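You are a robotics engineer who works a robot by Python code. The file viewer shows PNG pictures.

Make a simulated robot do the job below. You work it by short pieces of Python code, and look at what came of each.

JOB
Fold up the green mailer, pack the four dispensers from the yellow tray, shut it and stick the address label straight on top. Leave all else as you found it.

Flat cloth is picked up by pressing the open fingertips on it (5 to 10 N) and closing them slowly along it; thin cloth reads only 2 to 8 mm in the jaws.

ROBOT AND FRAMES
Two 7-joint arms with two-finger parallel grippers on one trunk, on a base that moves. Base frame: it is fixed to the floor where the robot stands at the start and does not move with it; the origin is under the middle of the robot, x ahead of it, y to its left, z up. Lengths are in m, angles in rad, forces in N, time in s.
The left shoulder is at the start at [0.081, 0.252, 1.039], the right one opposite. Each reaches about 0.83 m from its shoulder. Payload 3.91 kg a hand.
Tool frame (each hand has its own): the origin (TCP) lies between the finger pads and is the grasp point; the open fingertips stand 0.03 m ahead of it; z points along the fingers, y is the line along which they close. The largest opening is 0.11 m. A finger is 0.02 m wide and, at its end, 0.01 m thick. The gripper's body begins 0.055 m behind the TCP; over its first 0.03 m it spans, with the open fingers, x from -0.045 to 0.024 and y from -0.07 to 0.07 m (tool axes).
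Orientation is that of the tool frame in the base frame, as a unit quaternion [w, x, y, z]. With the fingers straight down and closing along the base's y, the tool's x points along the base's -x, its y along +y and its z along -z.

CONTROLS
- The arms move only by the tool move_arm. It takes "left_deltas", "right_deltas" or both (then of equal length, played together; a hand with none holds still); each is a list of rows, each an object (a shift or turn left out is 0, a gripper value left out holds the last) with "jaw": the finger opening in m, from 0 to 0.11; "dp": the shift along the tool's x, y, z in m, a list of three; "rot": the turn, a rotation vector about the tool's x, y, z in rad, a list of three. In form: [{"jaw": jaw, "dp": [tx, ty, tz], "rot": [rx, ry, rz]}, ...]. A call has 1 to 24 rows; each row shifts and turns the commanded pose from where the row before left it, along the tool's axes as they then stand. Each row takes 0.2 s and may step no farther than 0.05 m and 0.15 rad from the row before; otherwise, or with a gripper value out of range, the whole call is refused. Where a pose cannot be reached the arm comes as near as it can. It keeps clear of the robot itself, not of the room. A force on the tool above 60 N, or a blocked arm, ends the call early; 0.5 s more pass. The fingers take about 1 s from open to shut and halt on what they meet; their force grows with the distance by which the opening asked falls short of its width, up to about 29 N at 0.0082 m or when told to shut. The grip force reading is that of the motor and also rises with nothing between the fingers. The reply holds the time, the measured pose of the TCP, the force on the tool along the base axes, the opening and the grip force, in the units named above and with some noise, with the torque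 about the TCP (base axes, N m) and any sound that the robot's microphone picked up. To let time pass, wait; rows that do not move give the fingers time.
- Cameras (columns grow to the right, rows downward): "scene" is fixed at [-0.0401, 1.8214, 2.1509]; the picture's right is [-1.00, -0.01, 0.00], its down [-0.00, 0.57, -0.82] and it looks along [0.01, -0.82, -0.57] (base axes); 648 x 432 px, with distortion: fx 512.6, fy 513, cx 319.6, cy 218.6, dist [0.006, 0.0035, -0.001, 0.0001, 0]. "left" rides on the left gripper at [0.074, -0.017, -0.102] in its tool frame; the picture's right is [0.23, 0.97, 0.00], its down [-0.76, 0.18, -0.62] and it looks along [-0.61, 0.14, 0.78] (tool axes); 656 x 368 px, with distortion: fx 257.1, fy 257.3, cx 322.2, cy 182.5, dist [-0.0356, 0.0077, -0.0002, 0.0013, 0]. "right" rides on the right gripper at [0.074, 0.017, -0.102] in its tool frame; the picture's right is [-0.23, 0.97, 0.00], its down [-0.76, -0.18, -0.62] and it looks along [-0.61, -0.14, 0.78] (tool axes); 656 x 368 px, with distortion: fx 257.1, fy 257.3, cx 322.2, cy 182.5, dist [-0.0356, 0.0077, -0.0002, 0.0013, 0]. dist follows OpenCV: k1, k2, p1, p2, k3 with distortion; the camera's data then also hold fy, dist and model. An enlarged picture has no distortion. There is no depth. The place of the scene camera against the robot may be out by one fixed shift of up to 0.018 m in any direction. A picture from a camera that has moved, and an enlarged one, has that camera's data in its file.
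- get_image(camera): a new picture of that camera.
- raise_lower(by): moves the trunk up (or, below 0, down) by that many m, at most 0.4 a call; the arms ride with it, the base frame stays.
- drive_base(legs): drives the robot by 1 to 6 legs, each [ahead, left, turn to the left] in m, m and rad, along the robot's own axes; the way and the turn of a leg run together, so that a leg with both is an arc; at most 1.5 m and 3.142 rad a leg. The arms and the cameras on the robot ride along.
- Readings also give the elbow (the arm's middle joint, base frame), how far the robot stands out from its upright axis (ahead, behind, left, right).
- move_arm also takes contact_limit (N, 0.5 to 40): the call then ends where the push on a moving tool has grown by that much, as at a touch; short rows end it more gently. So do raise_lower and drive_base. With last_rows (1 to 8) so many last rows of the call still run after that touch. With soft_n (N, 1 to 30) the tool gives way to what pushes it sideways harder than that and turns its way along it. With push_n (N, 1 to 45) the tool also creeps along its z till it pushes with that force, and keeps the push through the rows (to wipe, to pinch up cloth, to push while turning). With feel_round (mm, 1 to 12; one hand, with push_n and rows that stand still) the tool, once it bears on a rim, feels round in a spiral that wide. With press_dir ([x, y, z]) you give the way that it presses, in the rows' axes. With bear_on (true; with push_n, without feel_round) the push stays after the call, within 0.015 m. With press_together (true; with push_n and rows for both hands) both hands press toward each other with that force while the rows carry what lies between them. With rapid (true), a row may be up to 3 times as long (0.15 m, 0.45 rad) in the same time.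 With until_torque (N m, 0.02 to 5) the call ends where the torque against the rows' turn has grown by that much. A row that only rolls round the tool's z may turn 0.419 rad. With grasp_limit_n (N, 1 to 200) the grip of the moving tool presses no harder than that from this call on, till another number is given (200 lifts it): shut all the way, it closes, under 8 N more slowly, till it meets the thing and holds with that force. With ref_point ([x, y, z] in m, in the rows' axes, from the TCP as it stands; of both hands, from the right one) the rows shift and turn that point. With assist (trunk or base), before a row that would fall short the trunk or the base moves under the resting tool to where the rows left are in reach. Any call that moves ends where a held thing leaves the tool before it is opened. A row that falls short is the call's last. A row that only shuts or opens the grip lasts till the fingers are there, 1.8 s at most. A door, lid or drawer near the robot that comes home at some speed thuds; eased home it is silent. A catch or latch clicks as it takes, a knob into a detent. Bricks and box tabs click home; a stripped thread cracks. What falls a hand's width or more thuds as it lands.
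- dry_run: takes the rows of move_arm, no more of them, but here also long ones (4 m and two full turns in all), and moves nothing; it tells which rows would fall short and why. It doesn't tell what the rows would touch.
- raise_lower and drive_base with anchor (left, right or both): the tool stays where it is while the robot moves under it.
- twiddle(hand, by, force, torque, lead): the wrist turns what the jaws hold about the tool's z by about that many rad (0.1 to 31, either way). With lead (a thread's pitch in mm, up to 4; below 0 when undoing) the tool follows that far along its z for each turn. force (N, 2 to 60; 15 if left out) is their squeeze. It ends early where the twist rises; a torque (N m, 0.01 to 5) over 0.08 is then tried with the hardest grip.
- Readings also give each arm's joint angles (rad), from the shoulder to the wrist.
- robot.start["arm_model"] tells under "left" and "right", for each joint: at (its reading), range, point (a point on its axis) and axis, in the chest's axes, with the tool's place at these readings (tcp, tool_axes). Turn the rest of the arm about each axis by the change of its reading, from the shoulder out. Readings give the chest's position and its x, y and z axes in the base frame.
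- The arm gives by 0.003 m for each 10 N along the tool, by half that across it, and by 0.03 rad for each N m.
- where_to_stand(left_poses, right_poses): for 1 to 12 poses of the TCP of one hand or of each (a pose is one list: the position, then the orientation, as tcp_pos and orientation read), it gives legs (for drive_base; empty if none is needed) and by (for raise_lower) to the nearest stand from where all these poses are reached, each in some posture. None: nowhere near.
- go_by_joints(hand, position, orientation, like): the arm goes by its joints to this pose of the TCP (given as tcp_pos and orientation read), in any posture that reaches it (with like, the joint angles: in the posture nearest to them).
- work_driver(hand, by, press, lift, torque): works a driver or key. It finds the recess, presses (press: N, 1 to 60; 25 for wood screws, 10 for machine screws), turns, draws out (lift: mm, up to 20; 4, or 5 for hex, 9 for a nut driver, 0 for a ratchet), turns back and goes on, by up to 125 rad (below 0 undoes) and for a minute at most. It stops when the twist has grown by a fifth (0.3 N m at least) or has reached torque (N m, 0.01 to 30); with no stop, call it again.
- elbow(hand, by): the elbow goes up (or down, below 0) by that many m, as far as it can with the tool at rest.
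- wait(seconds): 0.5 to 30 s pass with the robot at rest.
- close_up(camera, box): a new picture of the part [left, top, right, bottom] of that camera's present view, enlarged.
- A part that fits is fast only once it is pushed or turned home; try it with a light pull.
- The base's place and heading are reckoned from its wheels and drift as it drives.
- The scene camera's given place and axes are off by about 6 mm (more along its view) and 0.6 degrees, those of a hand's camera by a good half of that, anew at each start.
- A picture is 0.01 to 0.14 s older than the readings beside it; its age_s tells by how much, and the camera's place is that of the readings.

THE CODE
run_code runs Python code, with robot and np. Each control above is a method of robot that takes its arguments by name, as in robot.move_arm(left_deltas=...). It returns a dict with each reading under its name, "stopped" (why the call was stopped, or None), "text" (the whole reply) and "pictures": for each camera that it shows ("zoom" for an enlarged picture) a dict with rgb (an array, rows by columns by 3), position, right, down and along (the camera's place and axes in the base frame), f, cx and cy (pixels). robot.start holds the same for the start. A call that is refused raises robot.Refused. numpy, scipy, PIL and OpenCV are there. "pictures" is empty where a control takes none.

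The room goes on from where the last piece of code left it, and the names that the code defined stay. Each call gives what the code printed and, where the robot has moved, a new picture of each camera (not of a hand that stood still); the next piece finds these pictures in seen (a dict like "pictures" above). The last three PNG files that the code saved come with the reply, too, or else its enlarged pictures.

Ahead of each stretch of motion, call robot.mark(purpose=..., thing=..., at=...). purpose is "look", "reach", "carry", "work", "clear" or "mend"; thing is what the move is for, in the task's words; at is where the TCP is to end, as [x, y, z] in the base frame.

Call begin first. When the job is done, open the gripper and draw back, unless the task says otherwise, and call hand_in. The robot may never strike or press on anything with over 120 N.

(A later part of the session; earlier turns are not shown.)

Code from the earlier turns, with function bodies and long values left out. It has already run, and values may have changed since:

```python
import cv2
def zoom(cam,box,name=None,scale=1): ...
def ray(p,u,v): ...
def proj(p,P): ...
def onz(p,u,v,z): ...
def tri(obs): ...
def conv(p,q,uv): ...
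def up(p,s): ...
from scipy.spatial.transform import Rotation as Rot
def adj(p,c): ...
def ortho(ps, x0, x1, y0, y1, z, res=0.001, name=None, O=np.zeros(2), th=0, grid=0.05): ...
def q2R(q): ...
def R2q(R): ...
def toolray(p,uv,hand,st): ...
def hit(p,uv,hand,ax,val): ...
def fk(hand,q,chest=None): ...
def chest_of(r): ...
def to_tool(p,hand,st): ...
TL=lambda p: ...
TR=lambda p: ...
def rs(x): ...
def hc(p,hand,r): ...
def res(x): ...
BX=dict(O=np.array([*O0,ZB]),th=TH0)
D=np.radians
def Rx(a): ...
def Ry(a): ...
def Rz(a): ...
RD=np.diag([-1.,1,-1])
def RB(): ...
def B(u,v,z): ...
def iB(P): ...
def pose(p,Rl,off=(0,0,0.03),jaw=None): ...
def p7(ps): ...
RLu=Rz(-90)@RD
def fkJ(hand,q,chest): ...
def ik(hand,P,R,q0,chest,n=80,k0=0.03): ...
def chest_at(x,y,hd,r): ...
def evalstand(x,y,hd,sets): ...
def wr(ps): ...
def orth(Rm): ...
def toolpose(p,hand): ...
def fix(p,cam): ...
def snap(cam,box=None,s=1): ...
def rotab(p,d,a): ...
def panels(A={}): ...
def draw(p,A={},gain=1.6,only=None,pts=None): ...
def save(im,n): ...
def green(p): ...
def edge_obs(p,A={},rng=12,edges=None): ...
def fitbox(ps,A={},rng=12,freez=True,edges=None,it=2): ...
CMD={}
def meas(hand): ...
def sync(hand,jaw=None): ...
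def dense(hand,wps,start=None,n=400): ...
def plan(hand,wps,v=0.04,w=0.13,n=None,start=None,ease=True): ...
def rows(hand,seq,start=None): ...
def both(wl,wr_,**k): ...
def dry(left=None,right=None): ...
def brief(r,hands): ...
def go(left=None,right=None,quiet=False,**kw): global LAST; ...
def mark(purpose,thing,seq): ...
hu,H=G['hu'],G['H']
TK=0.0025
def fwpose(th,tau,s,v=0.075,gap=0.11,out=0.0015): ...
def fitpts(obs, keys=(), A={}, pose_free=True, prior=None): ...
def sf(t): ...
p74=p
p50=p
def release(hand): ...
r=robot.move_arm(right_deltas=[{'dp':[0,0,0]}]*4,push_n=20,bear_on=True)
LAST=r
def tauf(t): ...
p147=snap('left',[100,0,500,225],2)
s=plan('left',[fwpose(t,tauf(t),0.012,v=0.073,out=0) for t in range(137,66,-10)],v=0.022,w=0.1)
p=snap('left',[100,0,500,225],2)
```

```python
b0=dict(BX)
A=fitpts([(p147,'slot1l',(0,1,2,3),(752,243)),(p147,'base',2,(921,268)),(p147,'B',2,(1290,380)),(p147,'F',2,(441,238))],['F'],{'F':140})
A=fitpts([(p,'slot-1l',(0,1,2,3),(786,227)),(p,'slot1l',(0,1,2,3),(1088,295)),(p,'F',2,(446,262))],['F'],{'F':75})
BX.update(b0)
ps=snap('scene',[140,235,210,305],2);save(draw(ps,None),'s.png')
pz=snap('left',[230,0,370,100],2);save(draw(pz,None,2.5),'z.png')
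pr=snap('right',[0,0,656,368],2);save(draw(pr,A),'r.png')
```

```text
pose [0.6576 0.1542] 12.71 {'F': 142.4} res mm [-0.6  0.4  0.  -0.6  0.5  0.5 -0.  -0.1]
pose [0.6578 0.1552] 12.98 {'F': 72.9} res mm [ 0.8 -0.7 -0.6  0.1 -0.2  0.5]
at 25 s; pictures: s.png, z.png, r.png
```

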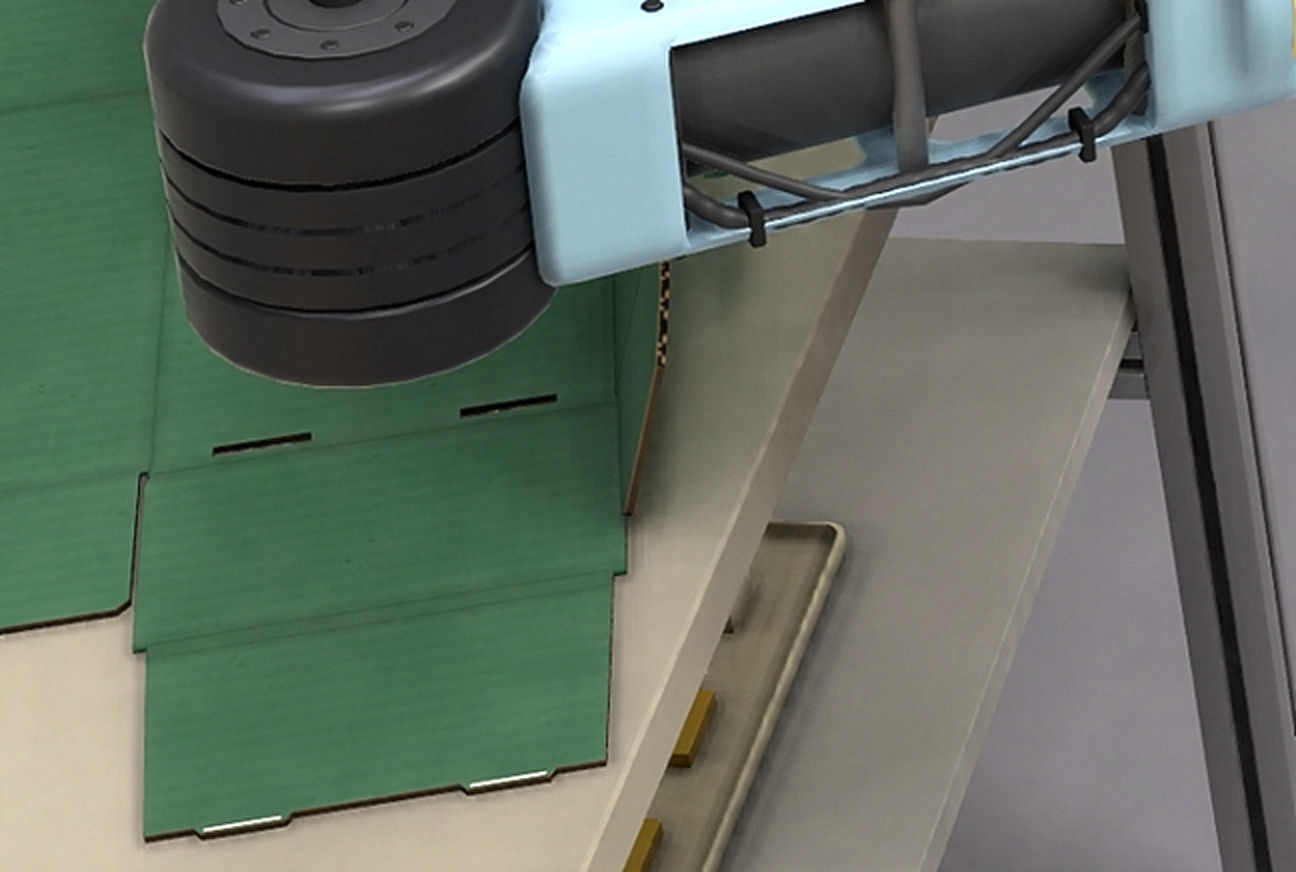

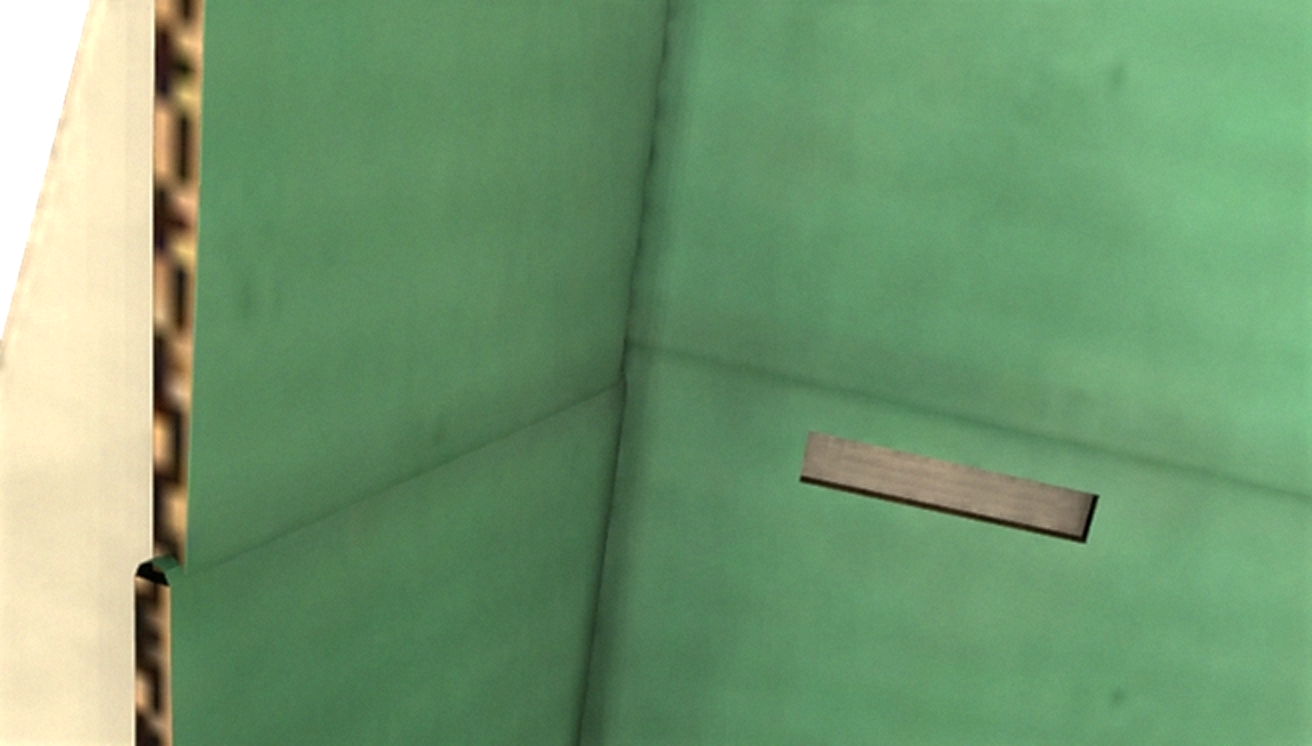

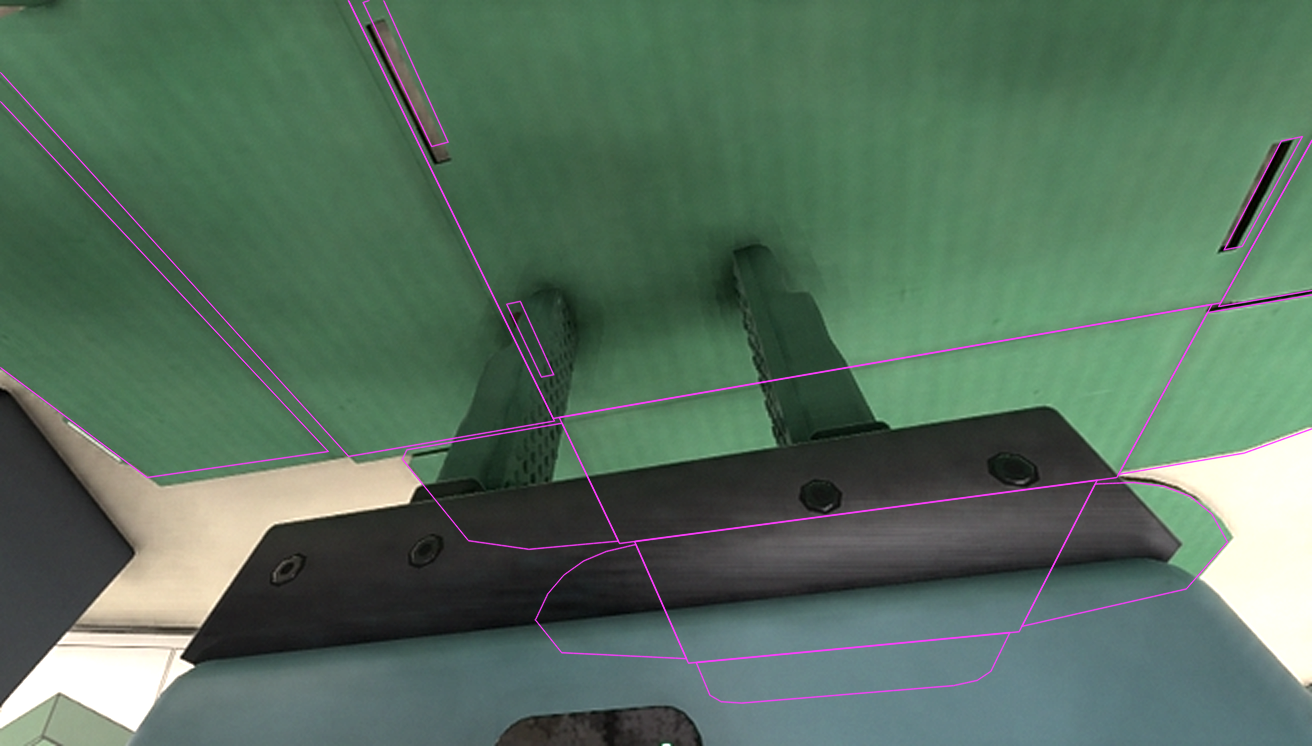

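```python
def edgefit(p,rows_,x0,x1):
    im=p['rgb'].astype('f');g=im[...,1]-im[...,0];o=[]
    for v in rows_:
        a=cv2.GaussianBlur(g[v-3:v+4].mean(0)[None],(0,0),1.0)[0][x0:x1];hi=np.median(a[-10:]);j=len(a)-1
        while j>0 and a[j]>hi*0.5:j-=1
        o.append(x0+j+(hi*0.5-a[j])/(a[j+1]-a[j]))
    return np.polyfit(rows_,o,1)
for nm,pp,F,x0,x1 in(('74 loaded',p74,73,360,440),('55 free',p50,55.4,400,480),('142',p147,142.4,350,500),('73 free',p,72.9,420,500)):
    a=edgefit(pp,range(10,210,8),x0,x1);b=edgefit(pp,range(300,660,8),x0,x1);out=[]
    for e in(0,-5):
        Pn=panels({'F':F,'EFl':e});u=proj(pp,[B(*x) for x in(Pn['EFl'][5],Pn['EFl'][4],Pn['F'][2],Pn['F'][3])])
        out.append(np.degrees(np.arctan((u[1,0]-u[0,0])/(u[1,1]-u[0,1]))-np.arctan((u[3,0]-u[2,0])/(u[3,1]-u[2,1]))))
    m=np.degrees(np.arctan(a[0])-np.arctan(b[0]));print(nm,'ear angle',round(-5*(m-out[0])/(out[1]-out[0]),1))
BX['O'][:2]=[0.6575,0.1548];BX['th']=D(12.9)
def side(hand,down=10,roll=90,yaw=0):
    # tool points at the box from its own side; roll 0: camera toward the robot, 90: camera up
    s=1 if hand=='left' else -1
    return Rz(yaw)@Rx(-s*(90-down))@Rz(s*roll)@RD
print(side('left'),side('right'))
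ch=chest_of(LAST)
for roll in(45,70,90):
  q=LAST['left_joint angles']
  for n,ps in dict(mid=pose((0.05,0.22,0.15),side('left',55,roll/2-30)),under=pose((0.125,0.09,0.045),side('left',15,roll)),up=pose((0.03,0.09,0.065),side('left',15,roll)),ear=pose((0.11,0.15,0.055),side('left',8,roll)),earf=pose((-0.12,0.15,0.055),side('left',8,roll))).items():
    q,e,pts,m=ik('left',ps[0],ps[1],q,ch)
    print(roll,n.ljust(6),'err %.3f'%e,'reach %.3f'%np.linalg.norm(pts[5]-pts[1]),'m %.2f j%d'%(m.min(),m.argmin()+1),q.round(2),'elb',pts[3].round(2))
```

```text
74 loaded ear angle 1.0
55 free ear angle 0.6
142 ear angle -13.6
73 free ear angle -0.2
[[-0.     -1.      0.    ]
 [-0.1736  0.     -0.9848]
 [ 0.9848 -0.     -0.1736]] [[-0.      1.      0.    ]
 [ 0.1736  0.      0.9848]
 [ 0.9848  0.     -0.1736]]
45 mid    err 0.000 reach 0.433 m 0.65 j6 [ 1.82  1.26 -1.14  1.85  1.99 -1.35  0.67] elb [0.36 0.64 1.12]
45 under  err 0.000 reach 0.528 m 0.79 j6 [ 1.04  0.63 -0.39  1.4   1.95 -1.22  1.11] elb [0.41 0.52 0.92]
45 up     err 0.000 reach 0.432 m 0.66 j4 [ 0.74  0.68 -0.19  1.85  1.84 -1.17  1.33] elb [0.34 0.54 0.89]
45 ear    err 0.000 reach 0.528 m 0.59 j6 [ 0.9   0.58 -0.08  1.4   1.96 -1.42  1.06] elb [0.38 0.51 0.9 ]
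45 earf   err 0.000 reach 0.332 m 0.27 j4 [ 0.09  0.59  0.26  2.25  1.97 -1.22  1.18] elb [0.16 0.53 0.88]
70 mid    err 0.000 reach 0.433 m 0.65 j6 [ 1.82  1.26 -1.15  1.85  1.99 -1.35  0.89] elb [0.36 0.64 1.12]
70 under  err 0.000 reach 0.528 m 0.80 j6 [ 1.05  0.64 -0.4   1.4   1.96 -1.21  1.55] elb [0.41 0.52 0.93]
70 up     err 0.000 reach 0.432 m 0.66 j4 [ 0.75  0.7  -0.22  1.85  1.87 -1.14  1.76] elb [0.34 0.54 0.9 ]
70 ear    err 0.000 reach 0.528 m 0.60 j6 [ 0.9   0.58 -0.09  1.4   1.97 -1.41  1.5 ] elb [0.38 0.51 0.9 ]
70 earf   err 0.000 reach 0.332 m 0.27 j4 [ 0.08  0.62  0.25  2.25  1.99 -1.2   1.6 ] elb [0.16 0.53 0.88]
90 mid    err 0.000 reach 0.433 m 0.66 j6 [ 1.82  1.26 -1.15  1.85  1.99 -1.35  1.07] elb [0.36 0.64 1.12]
90 under  err 0.000 reach 0.528 m 0.82 j6 [ 1.06  0.66 -0.44  1.4   2.   -1.19  1.88] elb [0.41 0.53 0.93]
90 up     err 0.000 reach 0.432 m 0.66 j4 [ 0.77  0.77 -0.29  1.85  1.93 -1.07  2.09] elb [0.34 0.56 0.91]
90 ear    err 0.000 reach 0.528 m 0.62 j6 [ 0.9   0.6  -0.12  1.4   1.99 -1.39  1.84] elb [0.38 0.52 0.9 ]
90 earf   err 0.000 reach 0.332 m 0.27 j4 [ 0.06  0.67  0.23  2.25  2.02 -1.15  1.93] elb [0.16 0.55 0.89]
at 25 s; pictures: none, as the robot has not moved
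```

```python
def rotab(p,d,a):
    R=Rot.from_rotvec(np.array(d,float)*D(a)).as_matrix();T=np.eye(4);T[:3,:3]=R;p=np.array(p,float)+[0,0,-TK/2];T[:3,3]=p-R@p;return T
_panels0=panels
def panels(A={}):
    o=_panels0(A)
    if A.get('tip',0):
        T=rotab((-hu,0,0),(0,-1,0),A['tip']);o={k:P@T[:3,:3].T+T[:3,3] for k,P in o.items()}
    return o
def release(hand):
    t,R=meas(hand);F=np.array(LAST[hand+'_wrist_force'])
    CMD[hand]=(t-np.array([0,0,F[2]*0.0005]),R,CMD[hand][2])
LAST=dict(LAST);LAST['right_wrist_force']=[0,0,20.5];release('right');sync('left');print(iB(CMD['right'][0]))
def fwin(th,r_=0.069,v=-0.035,gap=0.0):
    c,sn=np.cos(D(th)),np.sin(D(th));o=TK/2+gap
    return pose((-hu-r_*c+o*sn,v,-TK/2+r_*sn+o*c),RD,(0.01,0,0.03))
wl=[pose((-0.04,0.10,0.105),Rz(12)@RLu,jaw=0.10),pose((0.02,0.18,0.135),Rx(-20)@Rz(80)@RLu,jaw=0.05),pose((0.09,0.225,0.115),side('left',42,45),jaw=0.01),pose((0.13,0.22,0.075),side('left',22,85),jaw=0.0)]
wr_=[pose((0.027,-0.06,0.012),RD),pose((-0.02,-0.052,0.05),RD),fwin(76,gap=0.004)]
sl,sr=both(wl,wr_,w=0.14);print(len(sl));dry(sl,sr)
s2r=plan('right',[fwin(t) for t in range(70,0,-10)]+[fwin(1)],start=sr[-1],v=0.018)
dry(right=sr[3::4]+s2r)
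q=LAST['left_joint angles']
for ps in sl[::3]:
    q,e,pts,m=ik('left',ps[0],ps[1],q,ch,n=20,k0=0);print(iB(ps[0]),q.round(2),pts[3].round(2))
```

```text
[ 0.0298 -0.0601  0.0194]
25
DRY every row is in reach
DRY every row is in reach
[-0.0493  0.0829  0.1121] [ 2.17  0.69 -1.64  2.11  1.63 -1.54  0.14] [0.51 0.52 1.17]
[-0.026   0.1237  0.1464] [ 2.21  0.83 -1.59  2.06  1.77 -1.56  0.35] [0.48 0.56 1.18]
[-0.0073  0.154   0.1578] [ 2.21  0.97 -1.57  2.03  1.81 -1.5   0.59] [0.44 0.59 1.18]
[0.0122 0.1809 0.1628] [ 2.2   1.09 -1.56  2.01  1.84 -1.41  0.84] [0.41 0.61 1.17]
[0.0373 0.2091 0.1605] [ 2.16  1.2  -1.55  1.93  1.92 -1.3   1.02] [0.38 0.63 1.16]
[0.0652 0.2344 0.1496] [ 2.08  1.26 -1.55  1.79  2.1  -1.2   1.11] [0.36 0.64 1.15]
[0.0913 0.2475 0.1341] [ 1.99  1.26 -1.56  1.64  2.32 -1.11  1.21] [0.36 0.64 1.13]
[0.1135 0.2495 0.1109] [ 1.89  1.22 -1.58  1.49  2.57 -1.07  1.31] [0.38 0.63 1.12]
[0.13   0.2478 0.0862] [ 1.79  1.15 -1.59  1.34  2.79 -1.09  1.39] [0.39 0.62 1.1 ]
at 25 s; pictures: scene
```

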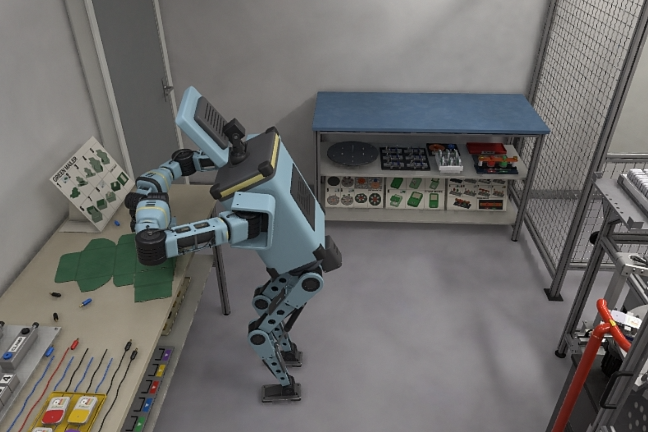

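```python
wl=[pose((-0.052,0.083,0.097),Rz(4)@RLu,jaw=0.11),pose((0.02,0.18,0.135),Rx(-20)@Rz(80)@RLu,jaw=0.05),pose((0.09,0.225,0.115),side('left',42,45),jaw=0.01),pose((0.13,0.22,0.075),side('left',22,85),jaw=0.0)]
sl,sr=both(wl,wr_,w=0.148);print(len(sl))
mark('reach','green mailer back wall',sl);go(sl,sr)
```

```text
24
left tcp(box) [0.1298 0.2479 0.0839] F(box) [-0.8  0.4  0. ] T [0.02, -0.01, 0.03] gap 0.0 grip 22.7 q [1.689, 1.161, -1.433, 1.358, 2.71, -1.105, 1.449] elb [0.3888, 0.6233, 1.087]
right tcp(box) [-0.072  -0.034   0.0975] F(box) [ 0.4 -0.5 -0.9] T [0.0, 0.02, 0.05] gap 0.0505 grip 0.1 q [2.059, 0.183, -1.553, 1.763, -1.543, 1.588, -1.782] elb [0.5717, -0.2037, 1.1462]
t 31.5 stopped: None ["left joints allow a turn about the tool's z of: [4.712, -1.571]", "right joints allow a turn about the tool's z of: [4.712, -1.222]"] chest [0.2183, 0.0812, 1.1453]
left meas-cmd (box mm) [-0.6  0.4 -3. ] rot deg [0.22 0.49 0.1 ]
right meas-cmd (box mm) [1.6 0.7 0.1] rot deg [ 0.07  0.22 -0.08]
at 32 s; pictures: scene, right, left
```

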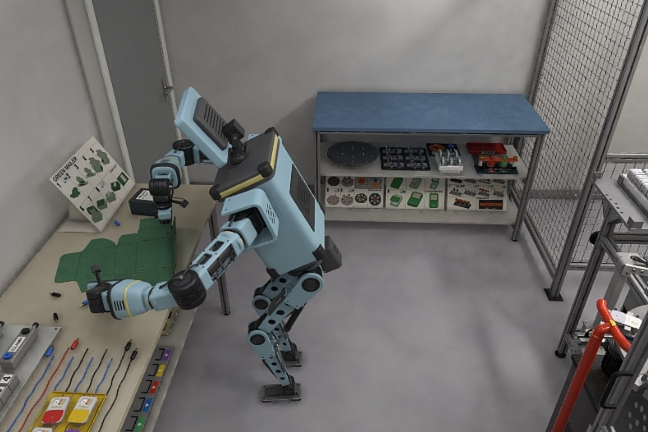

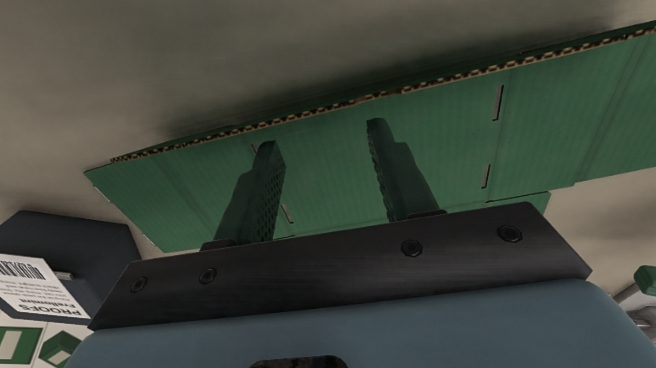

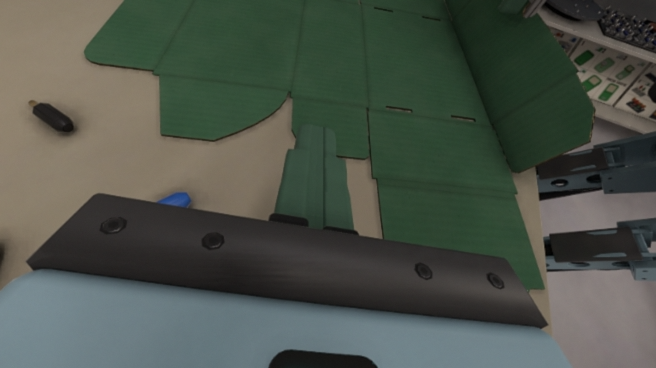

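```python
s=plan('right',[fwin(74,0.066,-0.047,0.001)]+[fwin(t,0.066,-0.048) for t in range(65,0,-10)]+[fwin(1,0.066,-0.048)],v=0.016)
mark('work','green mailer front wall',s);go(right=s)
pl=snap('left',[0,0,656,368],2);ps=snap('scene',[40,190,220,320],2)
save(draw(pl,{'F':25,'tip':25}),'l.png');save(draw(ps,{'F':25,'tip':25}),'s.png')
```

```text
right tcp(box) [-0.1272 -0.0469  0.0306] F(box) [-0.6 -0.2  1.2] T [0.02, 0.02, 0.01] gap 0.0505 grip 0.1 q [1.953, 0.255, -1.651, 1.983, -1.682, 1.511, -1.63] elb [0.5613, -0.224, 1.1078]
t 33.5 stopped: None ["right joints allow a turn about the tool's z of: [4.712, -1.222]"] chest [0.2181, 0.0812, 1.1453]
right meas-cmd (box mm) [-1.4  0.7  0.3] rot deg [-0.03  0.32  0.02]
at 34 s; pictures: scene, right, l.png, s.png
```

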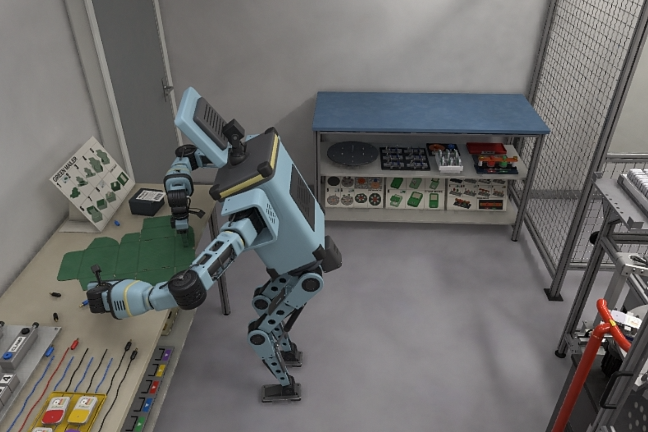

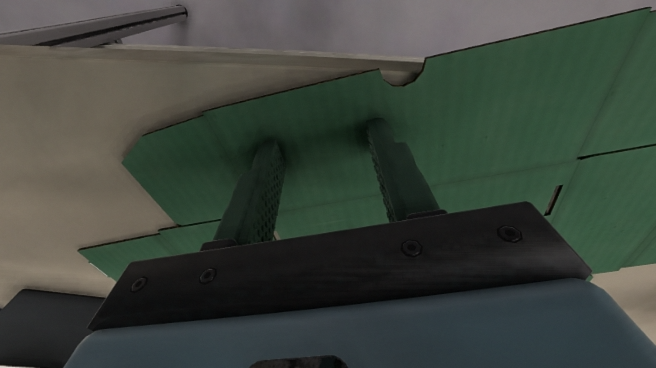

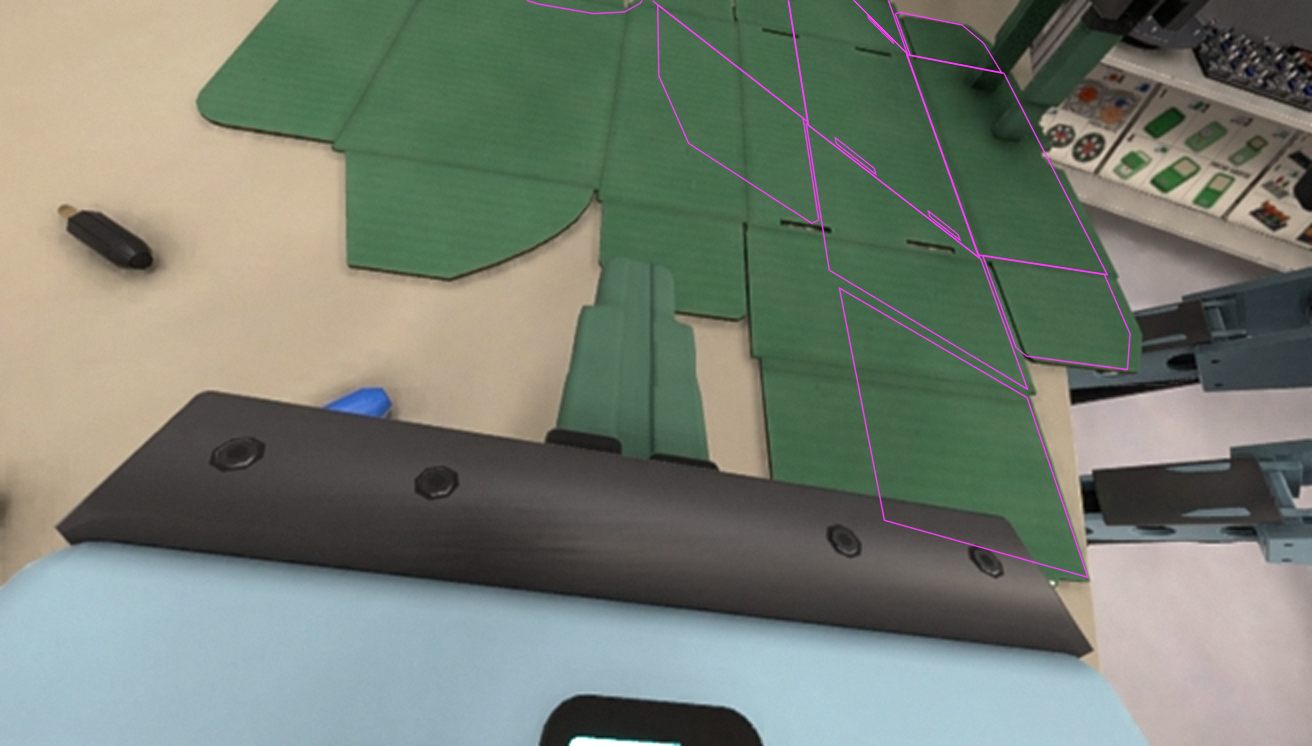

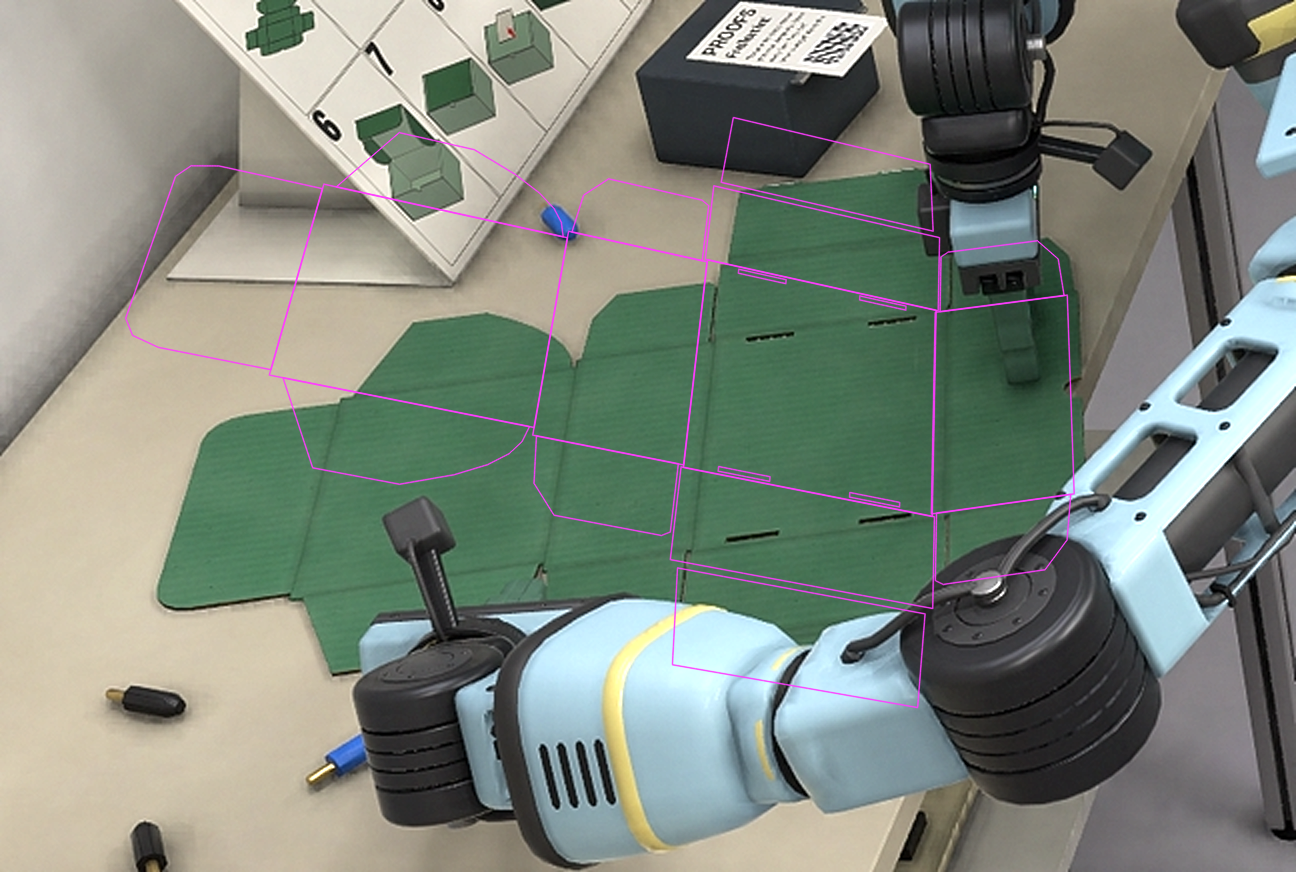

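```python
pr0=snap('right',[0,0,656,368],2)
BX['O'][:2]=[0.6560,0.1548]
RRi=Rz(-90)@RD   # right hand, jaws along u, camera toward the box's left
s=plan('right',[fwin(t,0.066,-0.048) for t in range(15,70,13)]+[pose((-0.078,-0.048,0.082),Rz(-6)@RD),pose((-0.082,-0.046,0.105),Rz(-40)@RD,jaw=0.06),pose((-0.088,-0.042,0.10),RRi,jaw=0.06)],v=0.02,w=0.145)
print(len(s));dry(right=s)
mark('reach','green mailer front wall',s);go(right=s)
pl=snap('left',[328,0,656,200],2);ps=snap('scene',[130,210,220,300],2)
save(draw(pl,{'F':60}),'l.png');save(draw(ps,{'F':60}),'s.png')
```

```text
17
DRY every row is in reach
right tcp(box) [-0.0857 -0.0407  0.1292] F(box) [-0.4 -0.7 -0.9] T [0.03, 0.0, 0.01] gap 0.0599 grip 0.1 q [2.145, 0.213, -1.555, 1.826, -1.45, 1.583, -0.176] elb [0.5638, -0.211, 1.1735]
t 37.4 stopped: None ["right joints allow a turn about the tool's z of: [3.665, -2.793]"] chest [0.2188, 0.0815, 1.1463]
right meas-cmd (box mm) [ 1.5 -0.3 -1.3] rot deg [-0.04  0.47 -0.3 ]
at 37 s; pictures: scene, right, l.png, s.png
```

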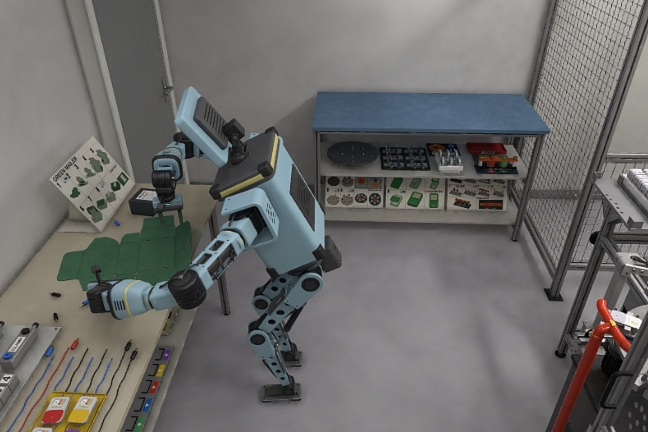

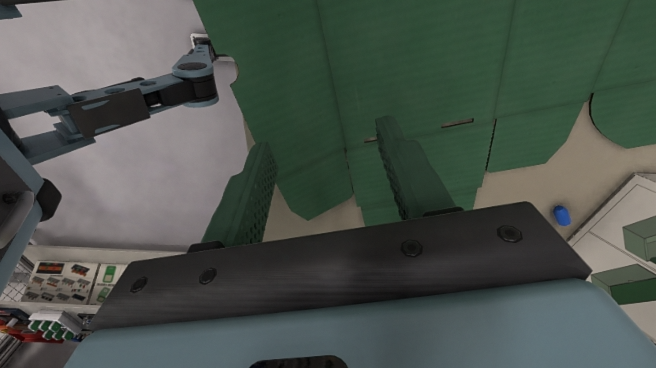

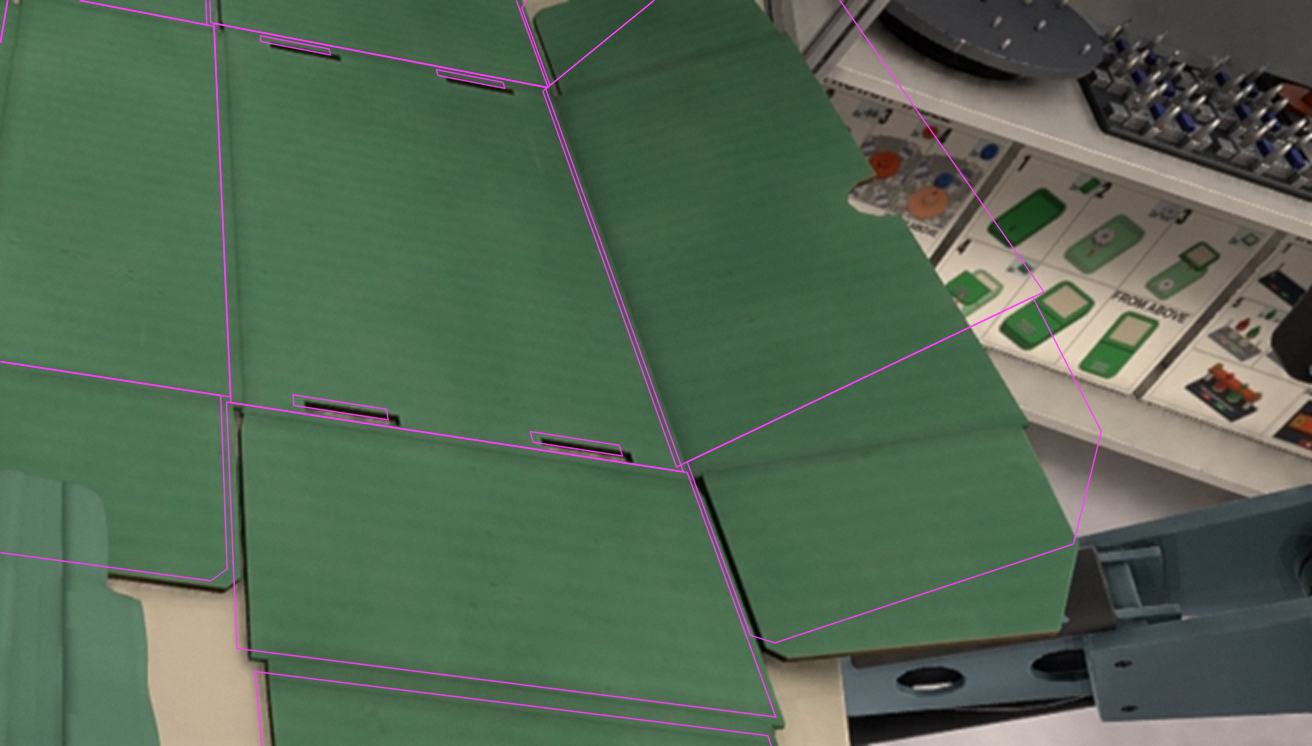

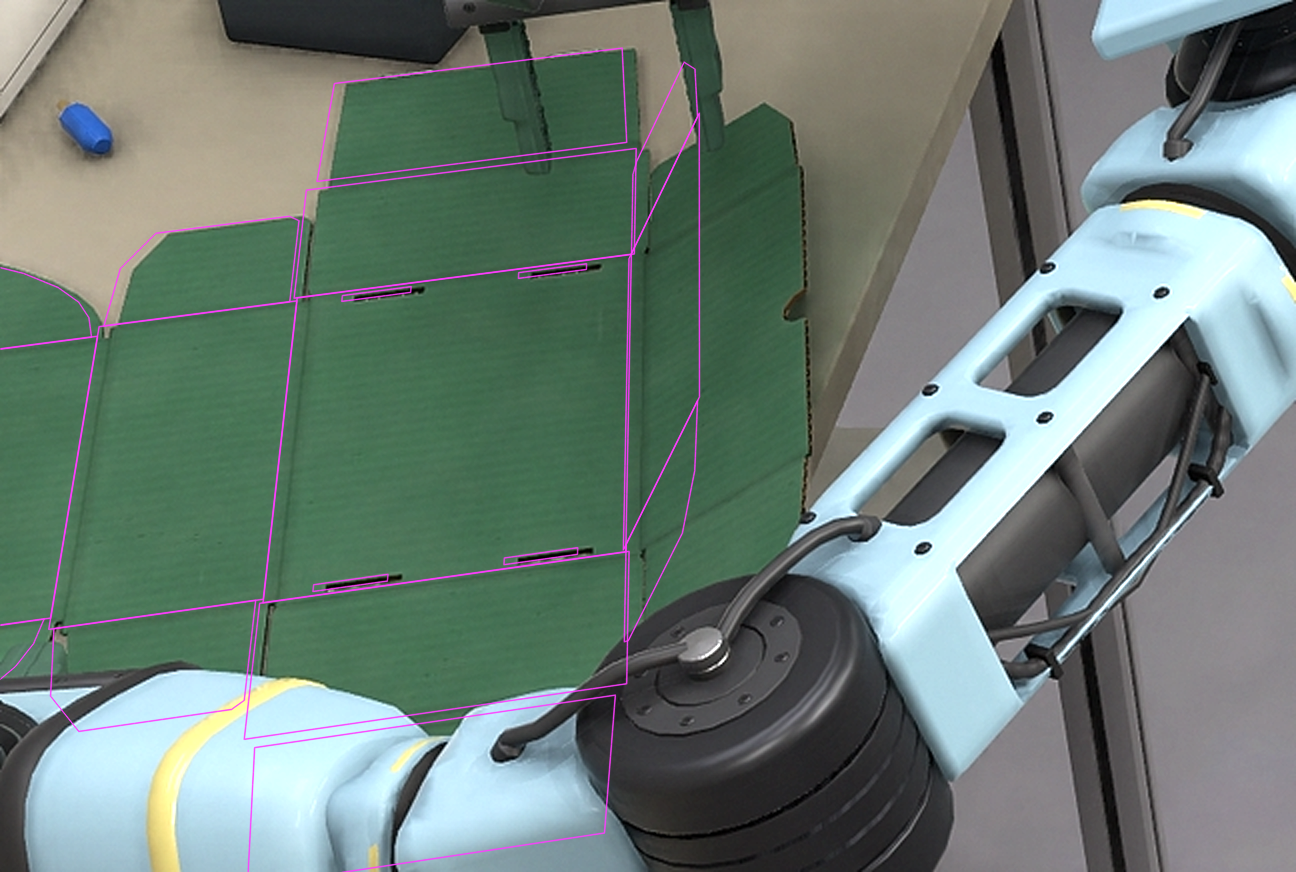

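```python
A=fitpts([(pl,'slot-1l',(0,1,2,3),(586,451)),(pl,'slot1l',(0,1,2,3),(351,413)),(pl,'slot-1r',(0,1,2,3),(480,87)),(pl,'slot1r',(0,1,2,3),(304,53)),(pl,'F',2,(1027,427))],['F'],{'F':30})
A=fitpts([(ps,'slot-1l',(0,1,2,3),(554,556)),(ps,'slot1l',(0,1,2,3),(363,583)),(ps,'slot-1r',(0,1,2,3),(566,271)),(ps,'slot1r',(0,1,2,3),(389,294)),(ps,'F',2,(806,457)),(ps,'F',3,(801,168))],['F'],{'F':30})
pr=snap('right',[180,0,656,268],2)
BX['O'][:2]=[0.6525,0.1545]
save(draw(pr,A),'r.png')
```

```text
pose [0.6523 0.1569] 12.6 {'F': 25.3} res mm [ 0.   0.4 -0.6  0.6 -0.2 -1.5 -0.  -1.5  0.9  0.7]
pose [0.6504 0.1555] 12.6 {'F': 26.5} res mm [-0.7  0.5 -0.4  0.1 -0.2  0.2  0.3 -0.   0.7 -1.3  0.3  0.3]
at 37 s; pictures: r.png
```

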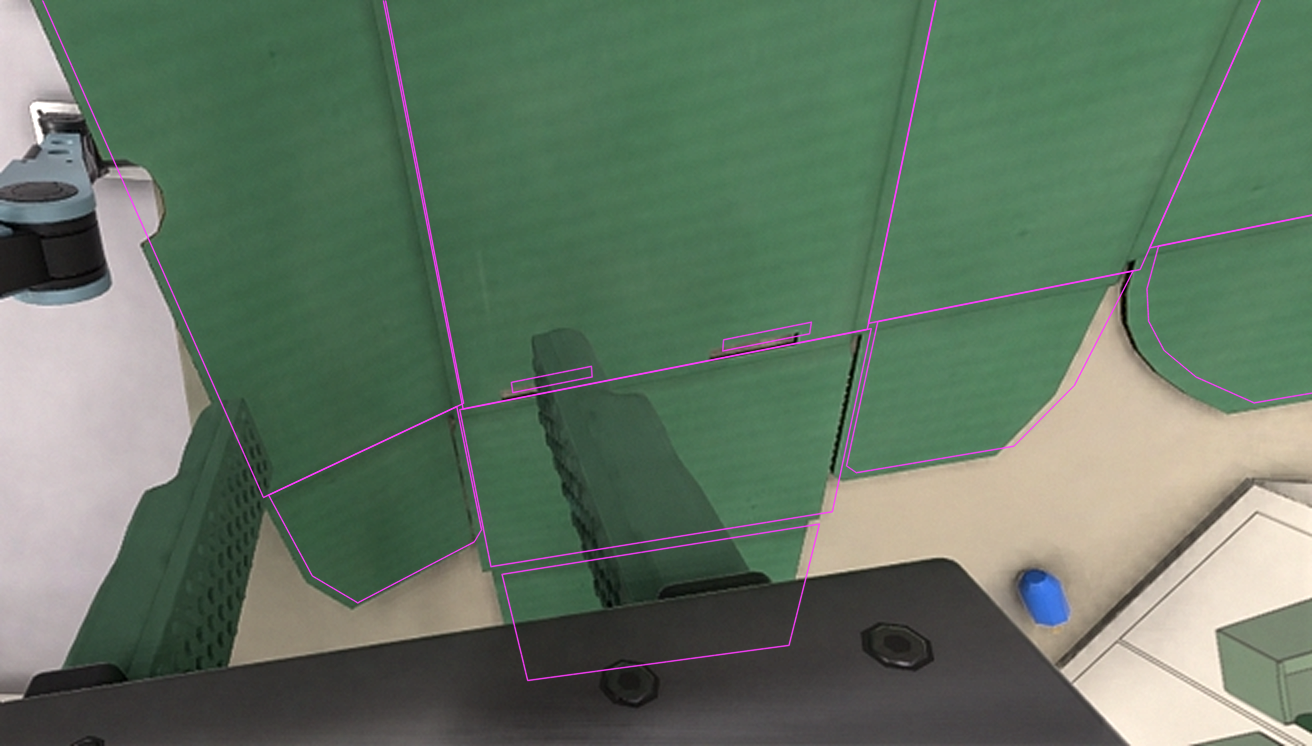

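```python
EXTRA=[('EBr',0),('EBr',4),('Dr',1),('Dr',2),('Dr',3),('EFr',4)]
A=fitpts([(pr,'slot1r',(0,1,2,3),(754,347)),(pr,'EBr',3,(998,453)),(pr,'EBr',4,(1055,395)),(pr,'Sr',2,(822,515)),(pr,'Sr',3,(484,571)),(pr,'EFr',3,(355,607)),(pr,'EFr',4,(309,581))],['F'],{'F':26})
save(draw(pr,A),'r.png')
BR=dict(BX)
def fwpose(th,tau,s,v=0.075,gap=0.11,out=0.0):
    R=Ry(-tau)@RLu;c,sn=np.cos(D(th)),np.sin(D(th));o=TK/2
    if th<=90-tau: r_,off=H+out,(0,-gap/2,0.03-s)
    else: r_,off=H-s,(0,-gap/2,0.03)
    return pose((-hu-r_*c-o*sn,v,r_*sn-o*c-o),R,off,gap)
print(iB(fwpose(26,10,0.016,-0.05,0.07)[0]))
```

```text
pose [0.6502 0.1516] 12.24 {'F': 28.5} res mm [ 0.3 -0.8  0.8  0.7  2.1 -0.1 -0.7  1.5 -0.9 -0.2 -1.6  1.  -1.1  0.9]
[-0.1146 -0.05    0.0539]
at 37 s; pictures: r.png
```

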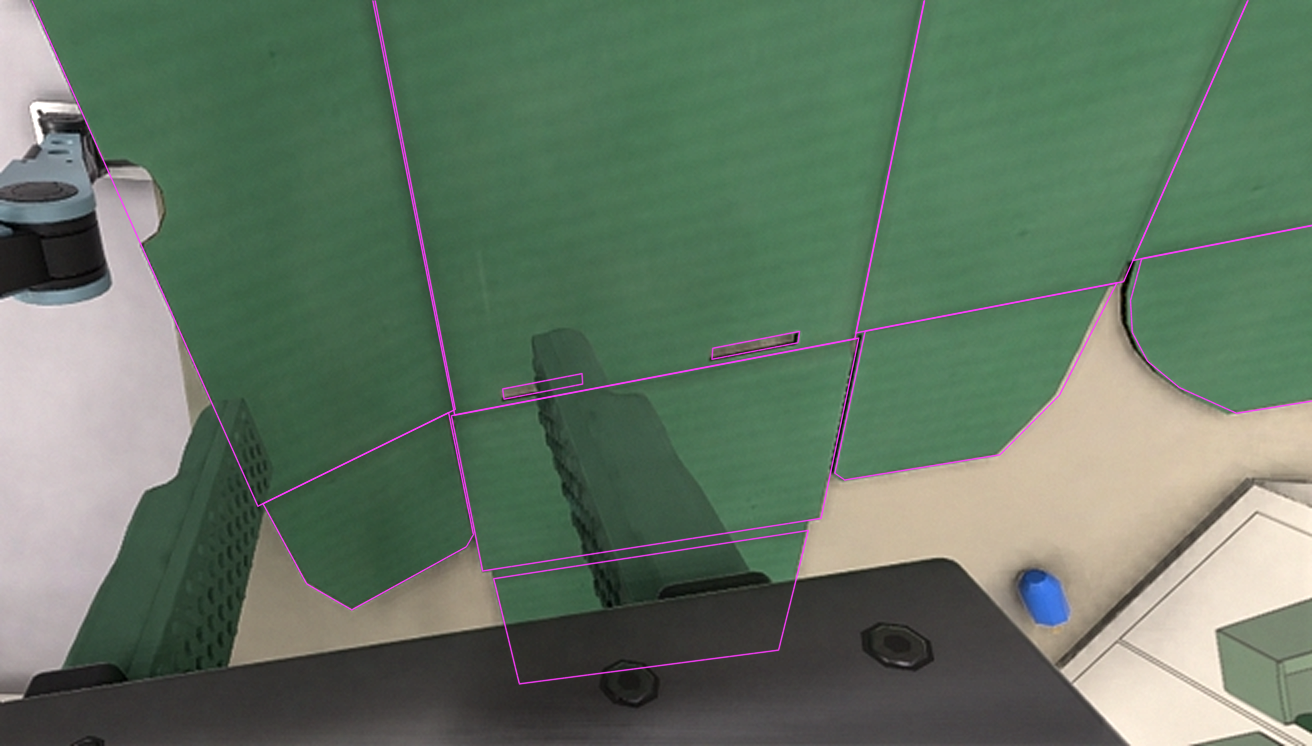

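```python
BX['O'][:2]=[0.6508,0.1535];BX['th']=D(12.4)
f0=fwpose(26,10,0.022,-0.05,0.08,out=0.003)
wr_=[(f0[0]+RB()@[-0.003,0,0.04],f0[1],0.08),f0]
wl=[pose((0.085,0.13,0.04),side('left',38,90),(-0.01,0,0.03),0.045),pose((0.06,0.085,0.004),side('left',45,90),(-0.01,0,0.03),0.06)]
sl,sr=both(wl,wr_,v=0.03);print(len(sl));dry(sl,sr)
arc=[fwpose(t,np.interp(t,[26,100],[10,0]),np.interp(t,[26,80],[0.022,0.013]),-0.05,np.interp(t,[26,100],[0.08,0.035])) for t in range(30,137,7)]
dry([sl[-1]]*(len(arc)+1),[sr[-1]]+arc)
mark('reach','green mailer front wall',sr);go(sl,sr)
def bear(hand,F,n=4):
    global LAST
    R=CMD[hand][1];d=R.T@np.array([0,0,-1.])
    kw={} if d[2]>0.999 else {'press_dir':[float(x) for x in d]}
    r=robot.move_arm(**{hand+'_deltas':[{'dp':[0,0,0]}]*n},push_n=F,bear_on=True,**kw);LAST=r;brief(r,[hand]);return r
pr=snap('right',[100,0,500,225],2);save(draw(pr,{'F':27}),'r.png')
```

```text
7
DRY every row is in reach
DRY every row is in reach
left tcp(box) [0.0573 0.1027 0.0315] F(box) [-0.2  0.1  0.2] T [-0.03, 0.01, -0.02] gap 0.0596 grip 0.0 q [1.88, 1.011, -1.684, 1.833, 1.97, -0.721, 2.34] elb [0.4356, 0.6007, 1.0996]
right tcp(box) [-0.1119 -0.0479  0.0515] F(box) [ 0.2  1.2 -0.6] T [0.01, 0.0, -0.03] gap 0.08 grip 0.2 q [2.073, 0.253, -1.712, 2.068, -1.772, 1.449, 0.052] elb [0.5672, -0.2265, 1.1413]
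t 39.6 stopped: None ["left joints allow a turn about the tool's z of: [5.411, -0.698]", "right joints allow a turn about the tool's z of: [3.142, -2.967]"] chest [0.2188, 0.0809, 1.1447]
left meas-cmd (box mm) [-0.4  2.6 -0.7] rot deg [0.41 0.29 0.32]
right meas-cmd (box mm) [0.  2.2 0.8] rot deg [-0.21  0.54 -0.13]
at 40 s; pictures: scene, right, left, r.png
```

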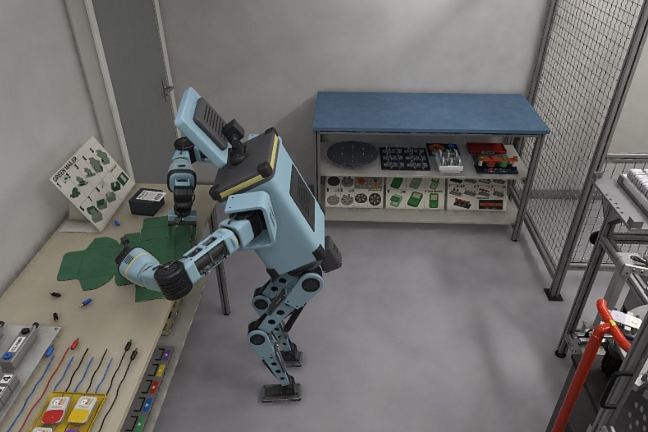

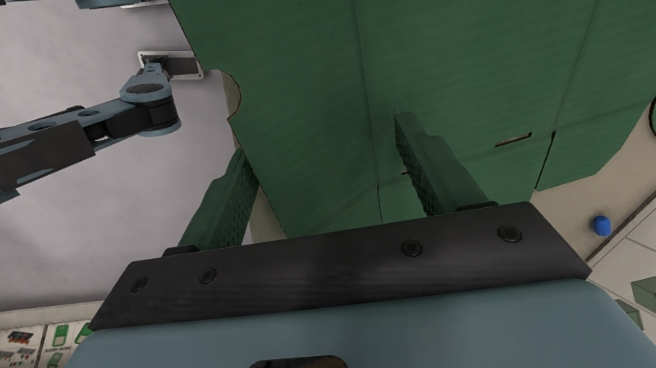

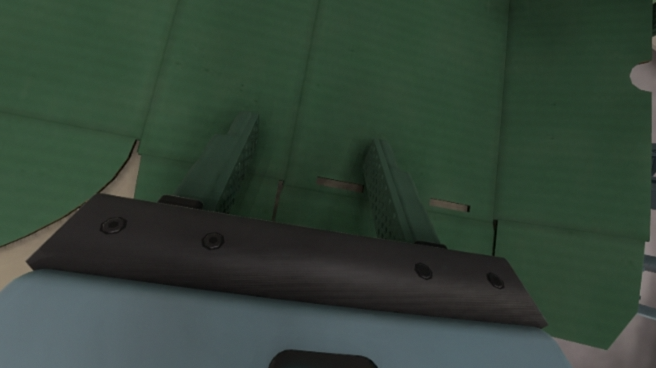

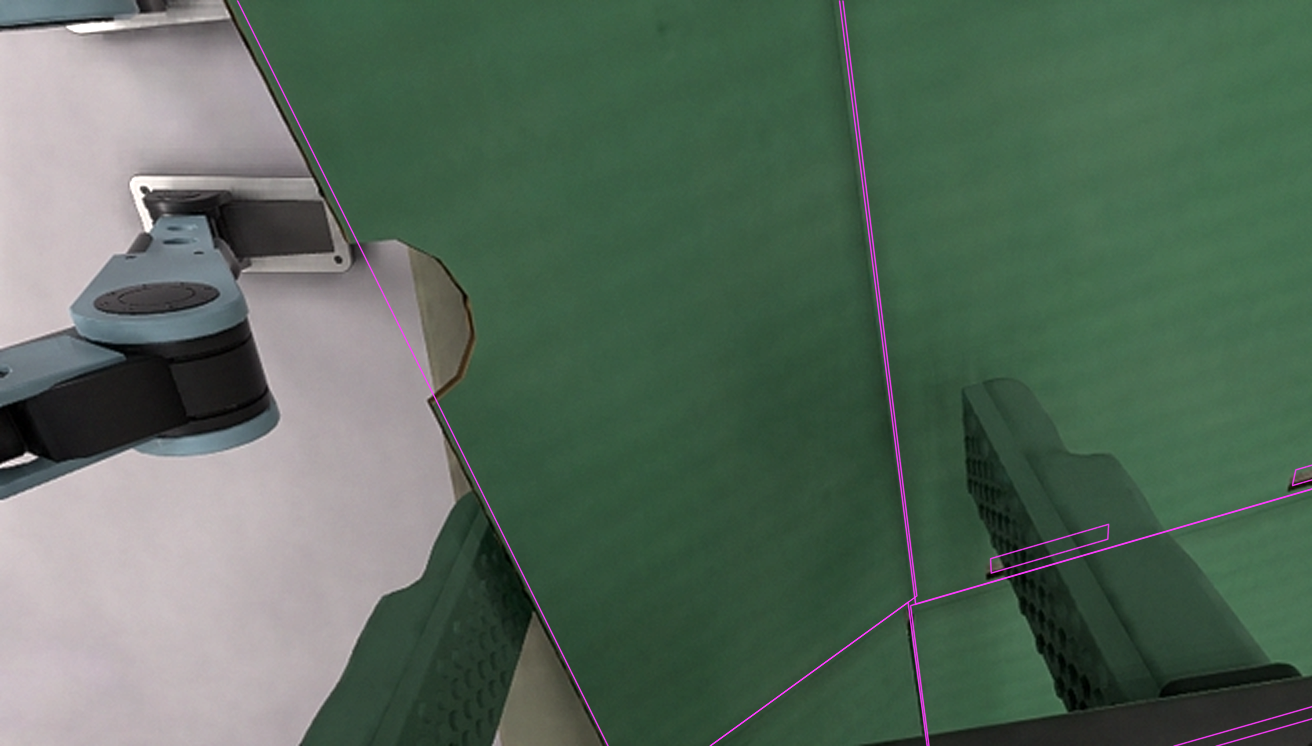

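```python
robot.mark(purpose='work',thing='green mailer front wall',at=[float(x) for x in CMD['left'][0]])
rb=bear('left',16)
s=plan('right',arc,v=0.018,w=0.1);print(len(s))
mark('work','green mailer front wall',s);r=go(right=s)
pl=snap('left',[0,0,656,368],2);save(draw(pl,{'F':133}),'l.png')
```

```text
left tcp(box) [0.0582 0.1025 0.0288] F(box) [-4.   2.3 16.3] T [-0.18, 0.05, 0.0] gap 0.0596 grip 0.1 q [1.861, 1.011, -1.677, 1.824, 1.977, -0.707, 2.318] elb [0.4346, 0.5998, 1.0966]
t 40.5 stopped: None ["left joints allow a turn about the tool's z of: [5.411, -1.222]"] chest [0.2176, 0.0804, 1.1448]
9
right tcp(box) [-0.0076 -0.0481  0.0808] F(box) [-1.4  0.5  2.9] T [0.03, 0.09, 0.0] gap 0.0348 grip 0.9 q [2.089, 0.147, -1.635, 1.534, -1.513, 1.522, -0.403] elb [0.5706, -0.1888, 1.1479]
t 42.8 stopped: None ["right joints allow a turn about the tool's z of: [3.316, -2.443]"] chest [0.2181, 0.0807, 1.1441]
right meas-cmd (box mm) [-1.7  1.3  1.7] rot deg [-0.25  0.54  0.18]
at 43 s; pictures: scene, right, left, l.png
```

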